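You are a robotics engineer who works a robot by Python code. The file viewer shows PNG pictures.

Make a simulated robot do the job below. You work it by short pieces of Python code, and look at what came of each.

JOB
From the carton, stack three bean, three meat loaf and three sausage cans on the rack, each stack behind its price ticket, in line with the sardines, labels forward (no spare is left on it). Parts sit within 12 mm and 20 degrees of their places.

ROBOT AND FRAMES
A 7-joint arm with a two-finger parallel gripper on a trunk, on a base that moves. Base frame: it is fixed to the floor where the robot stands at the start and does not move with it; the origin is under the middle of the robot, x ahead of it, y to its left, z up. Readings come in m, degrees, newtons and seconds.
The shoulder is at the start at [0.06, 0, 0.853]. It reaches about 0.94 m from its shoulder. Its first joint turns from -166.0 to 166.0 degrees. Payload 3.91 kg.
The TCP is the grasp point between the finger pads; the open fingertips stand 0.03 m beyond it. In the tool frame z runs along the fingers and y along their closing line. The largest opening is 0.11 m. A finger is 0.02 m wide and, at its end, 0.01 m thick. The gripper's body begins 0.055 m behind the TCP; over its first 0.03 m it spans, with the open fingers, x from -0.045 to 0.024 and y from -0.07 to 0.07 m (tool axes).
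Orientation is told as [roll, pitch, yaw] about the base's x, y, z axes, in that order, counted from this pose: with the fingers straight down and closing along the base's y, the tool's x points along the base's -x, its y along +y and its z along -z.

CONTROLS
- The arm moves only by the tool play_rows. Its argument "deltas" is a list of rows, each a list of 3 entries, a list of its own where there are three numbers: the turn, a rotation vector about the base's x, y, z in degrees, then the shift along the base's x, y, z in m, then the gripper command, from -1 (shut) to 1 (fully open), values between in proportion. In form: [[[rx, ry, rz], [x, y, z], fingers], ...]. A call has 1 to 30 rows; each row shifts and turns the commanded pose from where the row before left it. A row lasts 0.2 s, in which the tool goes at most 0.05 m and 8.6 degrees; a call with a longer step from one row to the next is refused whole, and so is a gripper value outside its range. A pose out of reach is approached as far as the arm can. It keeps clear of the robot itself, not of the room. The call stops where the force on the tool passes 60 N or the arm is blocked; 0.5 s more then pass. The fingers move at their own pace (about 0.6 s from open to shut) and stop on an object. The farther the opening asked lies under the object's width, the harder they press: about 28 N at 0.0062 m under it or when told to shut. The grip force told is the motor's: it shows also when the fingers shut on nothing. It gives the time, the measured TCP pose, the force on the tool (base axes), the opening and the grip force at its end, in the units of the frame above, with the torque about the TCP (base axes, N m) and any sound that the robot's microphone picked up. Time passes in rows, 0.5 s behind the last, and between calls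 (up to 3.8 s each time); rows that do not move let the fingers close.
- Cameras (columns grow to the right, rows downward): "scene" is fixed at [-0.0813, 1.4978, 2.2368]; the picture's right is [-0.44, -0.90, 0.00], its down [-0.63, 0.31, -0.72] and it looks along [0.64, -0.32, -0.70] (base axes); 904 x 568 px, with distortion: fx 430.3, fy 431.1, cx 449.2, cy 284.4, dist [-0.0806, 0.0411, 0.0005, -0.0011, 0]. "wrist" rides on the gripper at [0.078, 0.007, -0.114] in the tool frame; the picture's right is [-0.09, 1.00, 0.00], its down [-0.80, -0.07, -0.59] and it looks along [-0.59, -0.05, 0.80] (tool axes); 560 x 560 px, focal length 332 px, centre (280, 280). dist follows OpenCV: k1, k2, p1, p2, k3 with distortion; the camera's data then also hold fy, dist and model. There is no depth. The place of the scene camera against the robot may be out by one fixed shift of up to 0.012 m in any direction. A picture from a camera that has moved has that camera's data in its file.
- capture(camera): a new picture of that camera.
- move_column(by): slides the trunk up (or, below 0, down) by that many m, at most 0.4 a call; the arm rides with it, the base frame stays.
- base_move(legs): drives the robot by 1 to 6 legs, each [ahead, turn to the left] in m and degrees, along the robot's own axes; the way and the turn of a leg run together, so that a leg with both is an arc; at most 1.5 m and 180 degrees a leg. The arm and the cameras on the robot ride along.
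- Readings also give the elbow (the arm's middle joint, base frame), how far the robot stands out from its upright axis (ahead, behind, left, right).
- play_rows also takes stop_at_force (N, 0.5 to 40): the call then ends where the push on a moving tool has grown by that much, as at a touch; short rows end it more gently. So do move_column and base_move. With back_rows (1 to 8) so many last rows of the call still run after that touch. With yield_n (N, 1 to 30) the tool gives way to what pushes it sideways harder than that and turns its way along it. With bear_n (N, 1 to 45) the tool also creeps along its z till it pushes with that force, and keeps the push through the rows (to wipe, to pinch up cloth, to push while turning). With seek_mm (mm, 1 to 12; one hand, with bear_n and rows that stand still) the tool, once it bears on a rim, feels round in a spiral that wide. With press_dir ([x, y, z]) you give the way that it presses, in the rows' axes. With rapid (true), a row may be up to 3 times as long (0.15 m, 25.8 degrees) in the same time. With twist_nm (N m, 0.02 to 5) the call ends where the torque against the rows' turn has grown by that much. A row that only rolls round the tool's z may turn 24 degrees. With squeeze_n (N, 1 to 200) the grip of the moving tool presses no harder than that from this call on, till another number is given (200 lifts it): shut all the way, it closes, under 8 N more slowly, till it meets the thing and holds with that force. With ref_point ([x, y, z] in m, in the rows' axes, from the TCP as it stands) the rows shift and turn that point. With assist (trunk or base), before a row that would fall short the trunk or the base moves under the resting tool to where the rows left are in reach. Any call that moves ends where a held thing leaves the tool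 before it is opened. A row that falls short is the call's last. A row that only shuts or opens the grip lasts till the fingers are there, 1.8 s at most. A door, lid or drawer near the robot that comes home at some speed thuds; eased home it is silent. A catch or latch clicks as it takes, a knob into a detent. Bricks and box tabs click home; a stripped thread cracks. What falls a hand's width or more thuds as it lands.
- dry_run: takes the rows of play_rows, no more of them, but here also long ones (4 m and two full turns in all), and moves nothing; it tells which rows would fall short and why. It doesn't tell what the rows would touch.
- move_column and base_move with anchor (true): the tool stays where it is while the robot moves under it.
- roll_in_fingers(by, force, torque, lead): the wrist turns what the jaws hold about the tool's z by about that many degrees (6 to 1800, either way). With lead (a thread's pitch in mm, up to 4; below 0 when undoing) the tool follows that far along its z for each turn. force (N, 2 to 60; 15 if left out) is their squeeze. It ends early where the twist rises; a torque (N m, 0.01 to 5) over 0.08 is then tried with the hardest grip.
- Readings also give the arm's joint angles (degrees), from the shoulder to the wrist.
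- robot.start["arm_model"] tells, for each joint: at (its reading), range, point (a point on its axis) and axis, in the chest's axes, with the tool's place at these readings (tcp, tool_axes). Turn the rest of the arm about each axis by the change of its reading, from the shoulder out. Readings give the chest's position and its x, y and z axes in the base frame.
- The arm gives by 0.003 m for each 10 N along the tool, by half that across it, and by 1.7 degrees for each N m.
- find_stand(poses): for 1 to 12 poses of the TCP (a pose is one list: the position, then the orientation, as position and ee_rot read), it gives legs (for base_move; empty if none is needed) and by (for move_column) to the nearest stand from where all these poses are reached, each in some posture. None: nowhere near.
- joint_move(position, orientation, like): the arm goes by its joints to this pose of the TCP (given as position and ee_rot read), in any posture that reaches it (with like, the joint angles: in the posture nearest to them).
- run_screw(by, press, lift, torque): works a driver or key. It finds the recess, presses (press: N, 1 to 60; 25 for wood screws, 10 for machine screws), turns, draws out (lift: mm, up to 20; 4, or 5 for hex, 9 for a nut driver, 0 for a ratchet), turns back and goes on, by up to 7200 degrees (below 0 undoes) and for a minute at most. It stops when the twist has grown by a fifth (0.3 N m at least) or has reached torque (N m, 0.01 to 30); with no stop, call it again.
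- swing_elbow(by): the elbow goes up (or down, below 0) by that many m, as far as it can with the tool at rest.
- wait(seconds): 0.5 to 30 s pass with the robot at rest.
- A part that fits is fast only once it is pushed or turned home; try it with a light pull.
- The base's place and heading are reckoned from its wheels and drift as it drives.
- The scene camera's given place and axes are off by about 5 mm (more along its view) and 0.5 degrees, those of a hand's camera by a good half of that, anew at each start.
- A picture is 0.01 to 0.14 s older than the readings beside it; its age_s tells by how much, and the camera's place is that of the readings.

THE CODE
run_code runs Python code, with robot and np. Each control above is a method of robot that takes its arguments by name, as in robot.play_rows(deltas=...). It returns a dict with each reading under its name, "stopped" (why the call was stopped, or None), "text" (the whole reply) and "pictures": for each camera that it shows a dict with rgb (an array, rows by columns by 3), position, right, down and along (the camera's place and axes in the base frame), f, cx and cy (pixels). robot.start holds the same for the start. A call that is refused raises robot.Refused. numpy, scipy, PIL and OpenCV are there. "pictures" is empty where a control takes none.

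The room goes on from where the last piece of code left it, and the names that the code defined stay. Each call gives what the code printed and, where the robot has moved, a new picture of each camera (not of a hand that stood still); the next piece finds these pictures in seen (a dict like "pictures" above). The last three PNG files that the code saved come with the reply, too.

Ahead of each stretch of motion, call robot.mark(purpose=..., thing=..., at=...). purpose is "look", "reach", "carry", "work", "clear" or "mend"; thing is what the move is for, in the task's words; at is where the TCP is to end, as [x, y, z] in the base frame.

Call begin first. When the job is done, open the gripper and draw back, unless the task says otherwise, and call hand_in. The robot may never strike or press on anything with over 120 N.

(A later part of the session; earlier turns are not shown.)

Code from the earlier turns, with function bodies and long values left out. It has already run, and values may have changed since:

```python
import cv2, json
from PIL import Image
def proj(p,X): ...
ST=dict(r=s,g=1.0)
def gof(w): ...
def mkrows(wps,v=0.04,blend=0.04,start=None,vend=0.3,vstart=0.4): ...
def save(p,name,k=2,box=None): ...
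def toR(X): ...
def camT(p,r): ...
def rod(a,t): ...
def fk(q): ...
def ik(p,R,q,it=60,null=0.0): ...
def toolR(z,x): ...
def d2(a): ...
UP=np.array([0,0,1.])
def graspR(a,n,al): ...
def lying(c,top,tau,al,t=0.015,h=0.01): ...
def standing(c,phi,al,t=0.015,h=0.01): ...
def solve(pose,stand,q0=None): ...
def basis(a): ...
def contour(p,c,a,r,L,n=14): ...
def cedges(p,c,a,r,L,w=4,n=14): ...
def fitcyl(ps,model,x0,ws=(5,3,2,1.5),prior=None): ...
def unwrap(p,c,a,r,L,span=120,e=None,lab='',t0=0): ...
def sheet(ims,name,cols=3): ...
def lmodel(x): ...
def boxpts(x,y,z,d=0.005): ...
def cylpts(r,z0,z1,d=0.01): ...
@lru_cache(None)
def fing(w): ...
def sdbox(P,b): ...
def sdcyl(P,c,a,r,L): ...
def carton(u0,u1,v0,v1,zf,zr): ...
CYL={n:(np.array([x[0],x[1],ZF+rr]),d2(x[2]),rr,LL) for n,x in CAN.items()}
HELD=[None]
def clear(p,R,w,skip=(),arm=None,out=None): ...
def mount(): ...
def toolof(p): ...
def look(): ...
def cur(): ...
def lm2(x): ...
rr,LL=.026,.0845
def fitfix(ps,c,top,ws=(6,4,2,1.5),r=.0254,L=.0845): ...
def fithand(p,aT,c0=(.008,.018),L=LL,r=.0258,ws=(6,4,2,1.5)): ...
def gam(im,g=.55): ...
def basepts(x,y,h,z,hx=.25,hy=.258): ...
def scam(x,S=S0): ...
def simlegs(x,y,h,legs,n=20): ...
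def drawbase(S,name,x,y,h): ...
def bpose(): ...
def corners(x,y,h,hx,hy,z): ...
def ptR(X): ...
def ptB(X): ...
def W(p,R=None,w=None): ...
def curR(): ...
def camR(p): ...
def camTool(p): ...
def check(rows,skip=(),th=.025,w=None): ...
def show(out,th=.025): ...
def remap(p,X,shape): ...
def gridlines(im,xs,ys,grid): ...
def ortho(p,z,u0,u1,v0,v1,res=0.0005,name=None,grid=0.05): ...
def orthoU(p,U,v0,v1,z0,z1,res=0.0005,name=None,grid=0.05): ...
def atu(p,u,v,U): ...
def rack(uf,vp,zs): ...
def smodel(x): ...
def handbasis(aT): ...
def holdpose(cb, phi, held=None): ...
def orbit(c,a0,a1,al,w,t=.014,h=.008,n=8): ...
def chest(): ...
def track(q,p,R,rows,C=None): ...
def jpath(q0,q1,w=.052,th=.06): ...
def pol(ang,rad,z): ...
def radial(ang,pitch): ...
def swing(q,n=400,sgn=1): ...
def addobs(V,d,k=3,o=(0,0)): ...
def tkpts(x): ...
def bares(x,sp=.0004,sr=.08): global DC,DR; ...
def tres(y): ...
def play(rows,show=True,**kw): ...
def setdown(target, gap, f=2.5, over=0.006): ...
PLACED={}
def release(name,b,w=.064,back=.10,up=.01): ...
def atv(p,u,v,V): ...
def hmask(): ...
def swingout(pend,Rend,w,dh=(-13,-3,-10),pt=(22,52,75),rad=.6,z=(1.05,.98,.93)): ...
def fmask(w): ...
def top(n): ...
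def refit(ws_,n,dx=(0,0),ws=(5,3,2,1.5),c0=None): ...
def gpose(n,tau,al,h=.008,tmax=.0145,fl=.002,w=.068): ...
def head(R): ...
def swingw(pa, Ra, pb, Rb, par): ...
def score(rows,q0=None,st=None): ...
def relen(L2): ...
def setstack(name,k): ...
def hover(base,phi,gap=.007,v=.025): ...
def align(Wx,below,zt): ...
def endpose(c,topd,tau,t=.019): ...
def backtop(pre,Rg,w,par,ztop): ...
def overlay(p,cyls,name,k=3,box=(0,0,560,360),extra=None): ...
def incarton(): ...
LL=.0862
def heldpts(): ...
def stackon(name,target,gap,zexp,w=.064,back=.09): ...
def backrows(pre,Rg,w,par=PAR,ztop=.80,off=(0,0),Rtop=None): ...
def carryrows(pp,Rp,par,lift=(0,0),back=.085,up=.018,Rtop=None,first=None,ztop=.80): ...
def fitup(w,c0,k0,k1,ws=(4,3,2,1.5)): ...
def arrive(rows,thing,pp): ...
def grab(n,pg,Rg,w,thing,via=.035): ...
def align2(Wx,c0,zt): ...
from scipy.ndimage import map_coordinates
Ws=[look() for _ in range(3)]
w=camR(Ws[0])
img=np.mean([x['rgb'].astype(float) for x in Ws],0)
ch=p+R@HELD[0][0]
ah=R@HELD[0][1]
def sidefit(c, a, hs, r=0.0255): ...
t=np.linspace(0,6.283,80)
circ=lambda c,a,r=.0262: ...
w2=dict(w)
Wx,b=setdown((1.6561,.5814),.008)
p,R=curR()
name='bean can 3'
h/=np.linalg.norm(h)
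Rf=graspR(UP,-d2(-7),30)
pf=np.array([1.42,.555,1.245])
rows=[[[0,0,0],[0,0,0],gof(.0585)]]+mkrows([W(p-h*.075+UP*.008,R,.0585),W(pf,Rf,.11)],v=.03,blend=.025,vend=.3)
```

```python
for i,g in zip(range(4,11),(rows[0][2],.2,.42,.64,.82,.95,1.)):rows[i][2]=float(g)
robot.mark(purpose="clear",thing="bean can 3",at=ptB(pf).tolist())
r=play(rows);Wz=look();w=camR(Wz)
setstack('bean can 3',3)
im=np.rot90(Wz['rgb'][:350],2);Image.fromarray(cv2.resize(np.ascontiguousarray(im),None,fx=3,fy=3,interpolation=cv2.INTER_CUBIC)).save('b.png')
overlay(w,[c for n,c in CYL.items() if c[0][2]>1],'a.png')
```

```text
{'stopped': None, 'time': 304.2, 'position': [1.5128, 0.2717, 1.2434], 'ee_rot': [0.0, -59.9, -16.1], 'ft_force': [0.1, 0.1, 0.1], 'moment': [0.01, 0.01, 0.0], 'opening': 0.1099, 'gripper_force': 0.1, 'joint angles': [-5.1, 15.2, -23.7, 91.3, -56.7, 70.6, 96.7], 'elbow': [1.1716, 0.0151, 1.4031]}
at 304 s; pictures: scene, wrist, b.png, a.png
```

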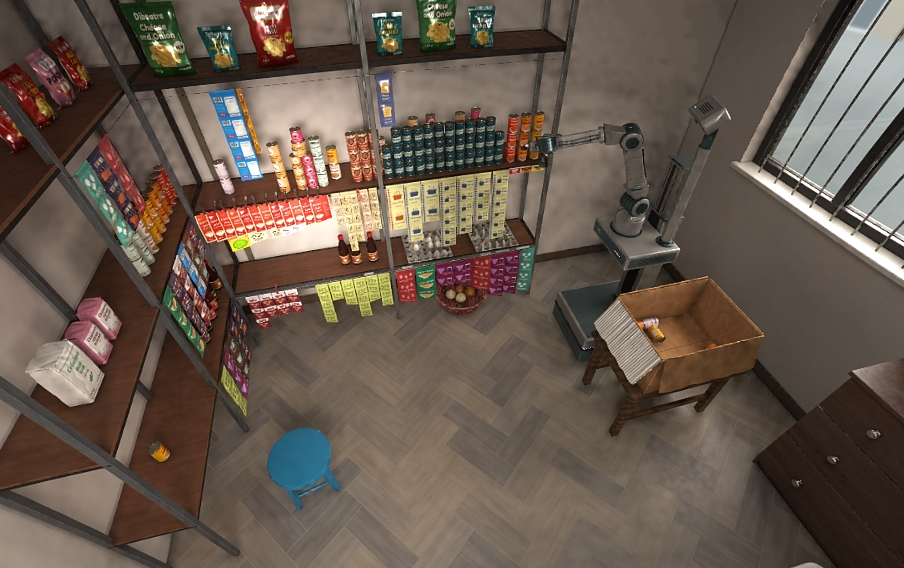

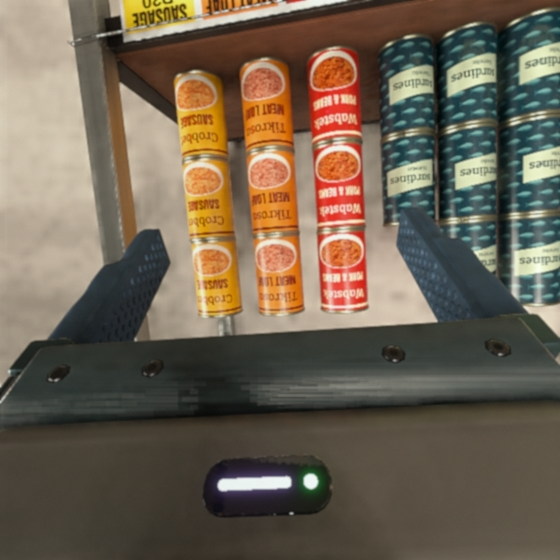

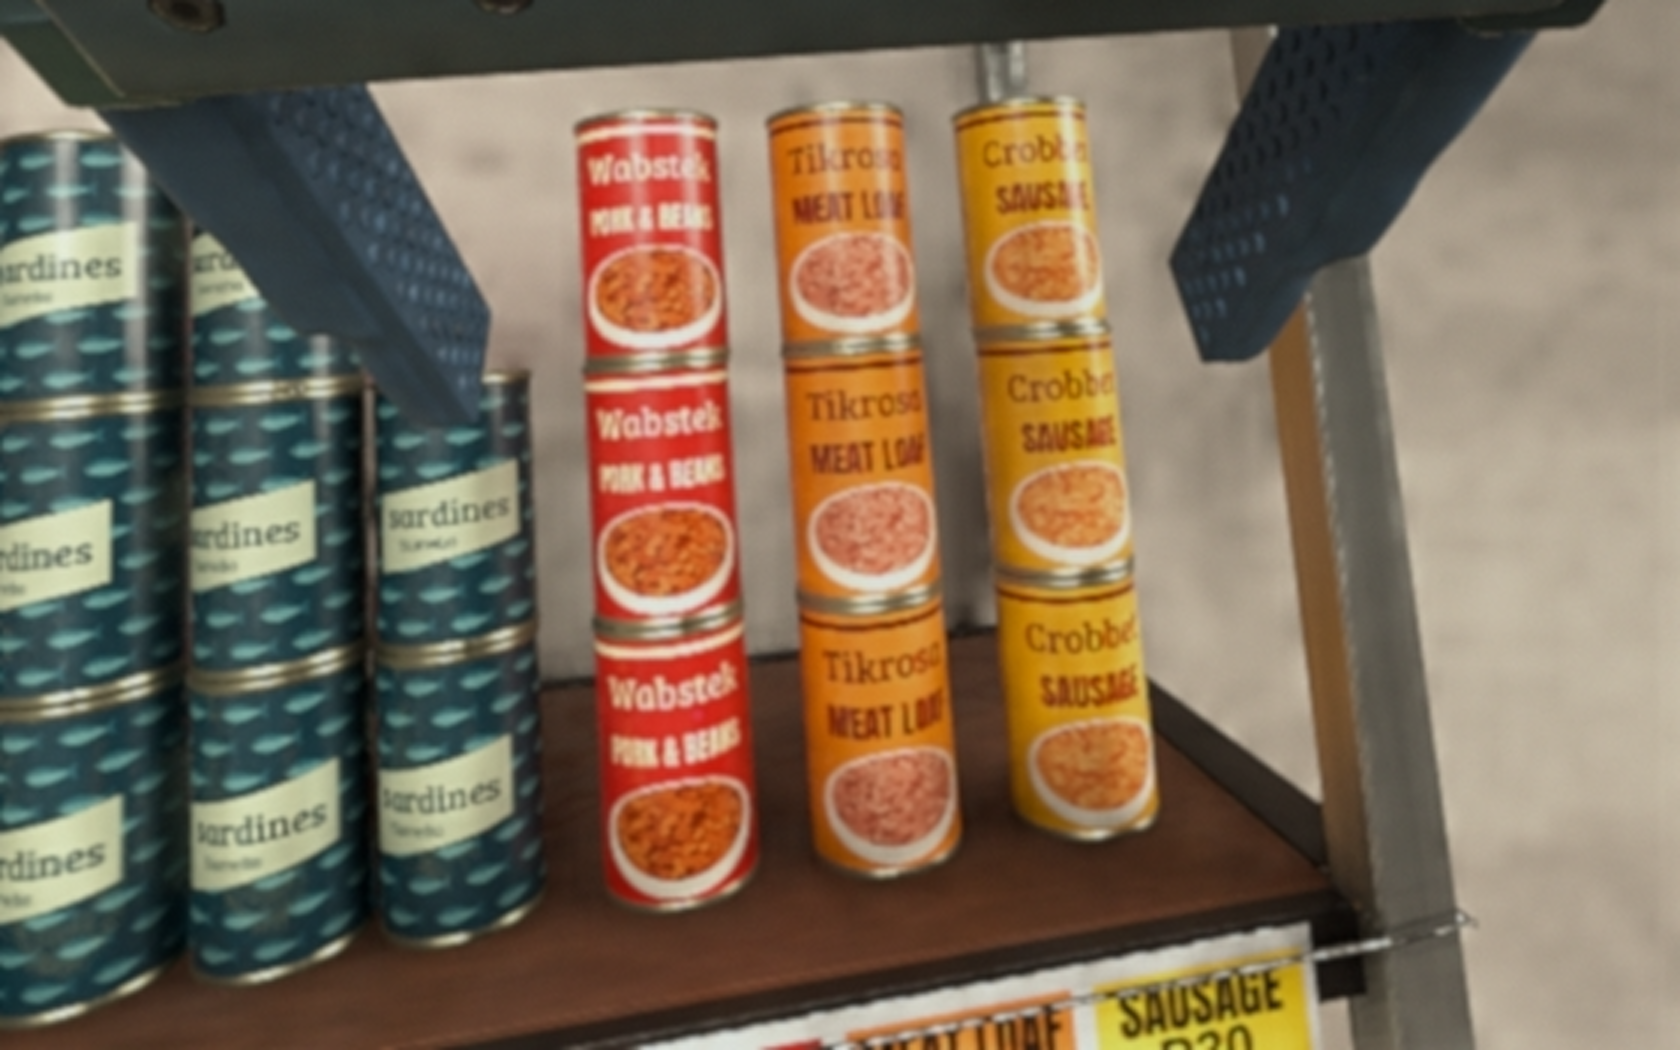

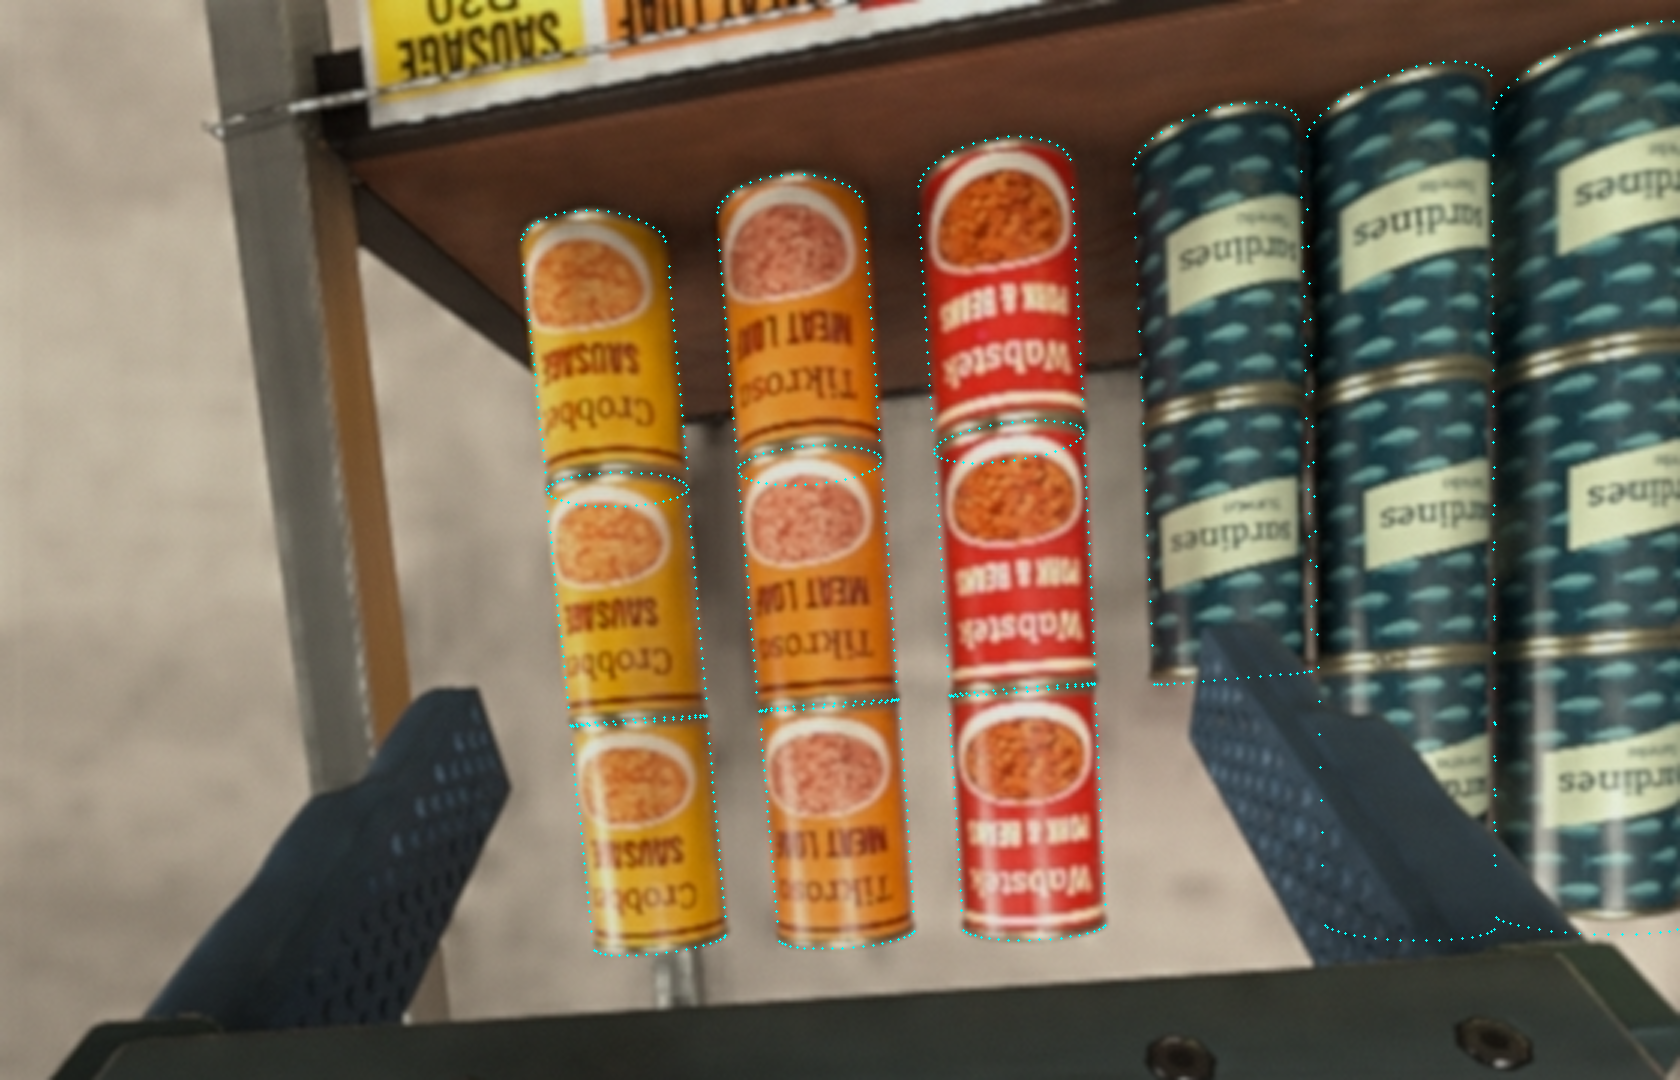

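```python
ims=[]
for k in (3,2,1):
    for n in ('bean','meat loaf','sausage'):
        c=CYL['%s can %d'%(n,k)][0];e1=np.array([-1.,0,0]);ims.append(unwrap(w,c,UP,.0255,LL,span=90,e=(e1,np.cross(UP,e1)),lab=''))
sheet(ims,'a.png',3)
tick=dict(zip(('bean','meat loaf','sausage'),(.580,.510,.440)));us=np.mean([CYL[s][0][0] for s in('sard0','sard1','sard2')])
for n in tick:
    for k in (1,2,3):
        c=CYL['%s can %d'%(n,k)][0];print(n,k,'off sardine line %.1f mm, off ticket middle %.1f mm'%((c[0]-us)*1e3,(c[1]-tick[n])*1e3))
s0=robot.start['pictures']['scene']['rgb'];s1=robot.capture(camera='scene')['pictures']['scene']['rgb']
d=np.abs(cv2.GaussianBlur(s0.astype(np.float32),(0,0),1)-cv2.GaussianBlur(s1.astype(np.float32),(0,0),1)).max(2)
Image.fromarray(np.vstack([s0,np.repeat(np.clip(d*4,0,255).astype(np.uint8)[...,None],3,2)])).save('b.png')
```

```text
bean 1 off sardine line -1.8 mm, off ticket middle 2.4 mm
bean 2 off sardine line -0.3 mm, off ticket middle 2.5 mm
bean 3 off sardine line -1.8 mm, off ticket middle 2.0 mm
meat loaf 1 off sardine line -2.5 mm, off ticket middle 1.3 mm
meat loaf 2 off sardine line -3.0 mm, off ticket middle 1.5 mm
meat loaf 3 off sardine line -3.5 mm, off ticket middle 2.0 mm
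sausage 1 off sardine line -2.9 mm, off ticket middle -1.8 mm
sausage 2 off sardine line -2.3 mm, off ticket middle -2.7 mm
sausage 3 off sardine line -2.4 mm, off ticket middle -3.0 mm
at 304 s; pictures: a.png, b.png
```

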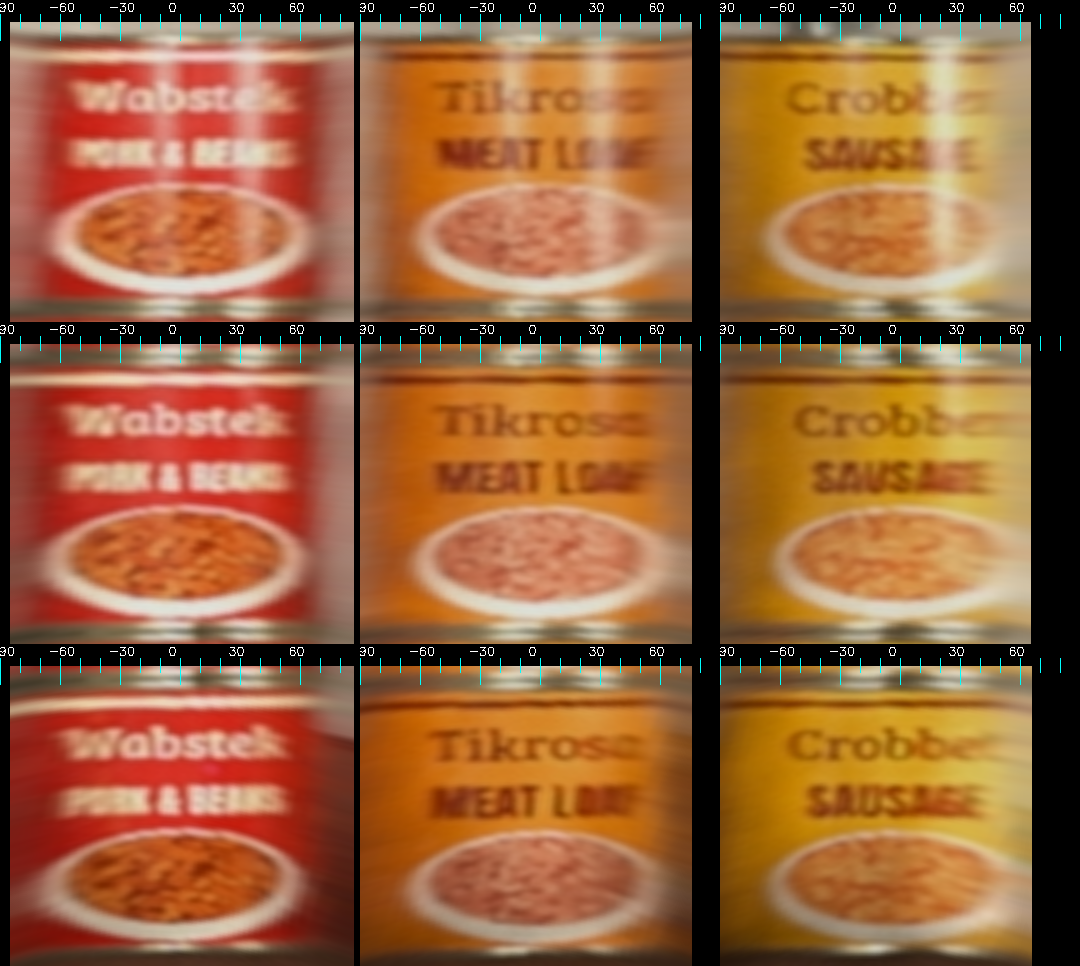

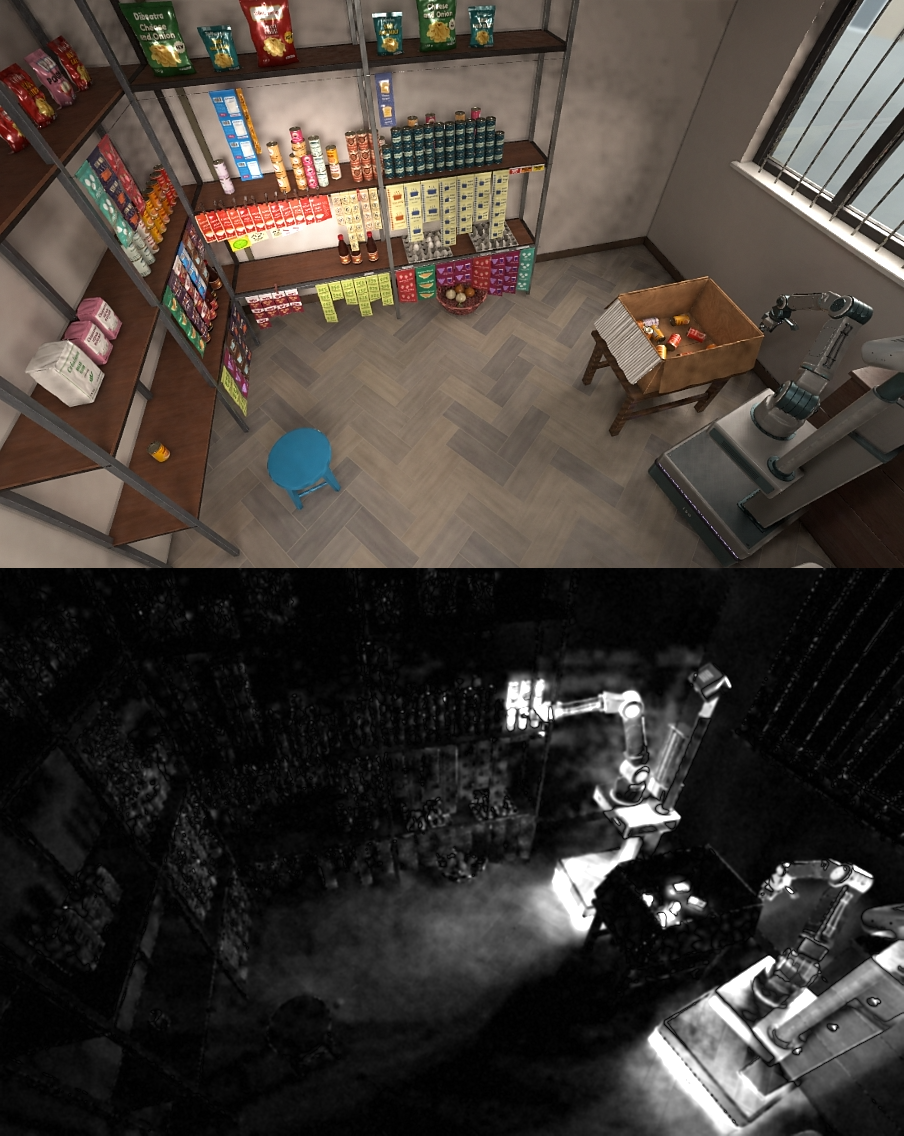

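Request:
hand_in()

```text
Handed in.
```

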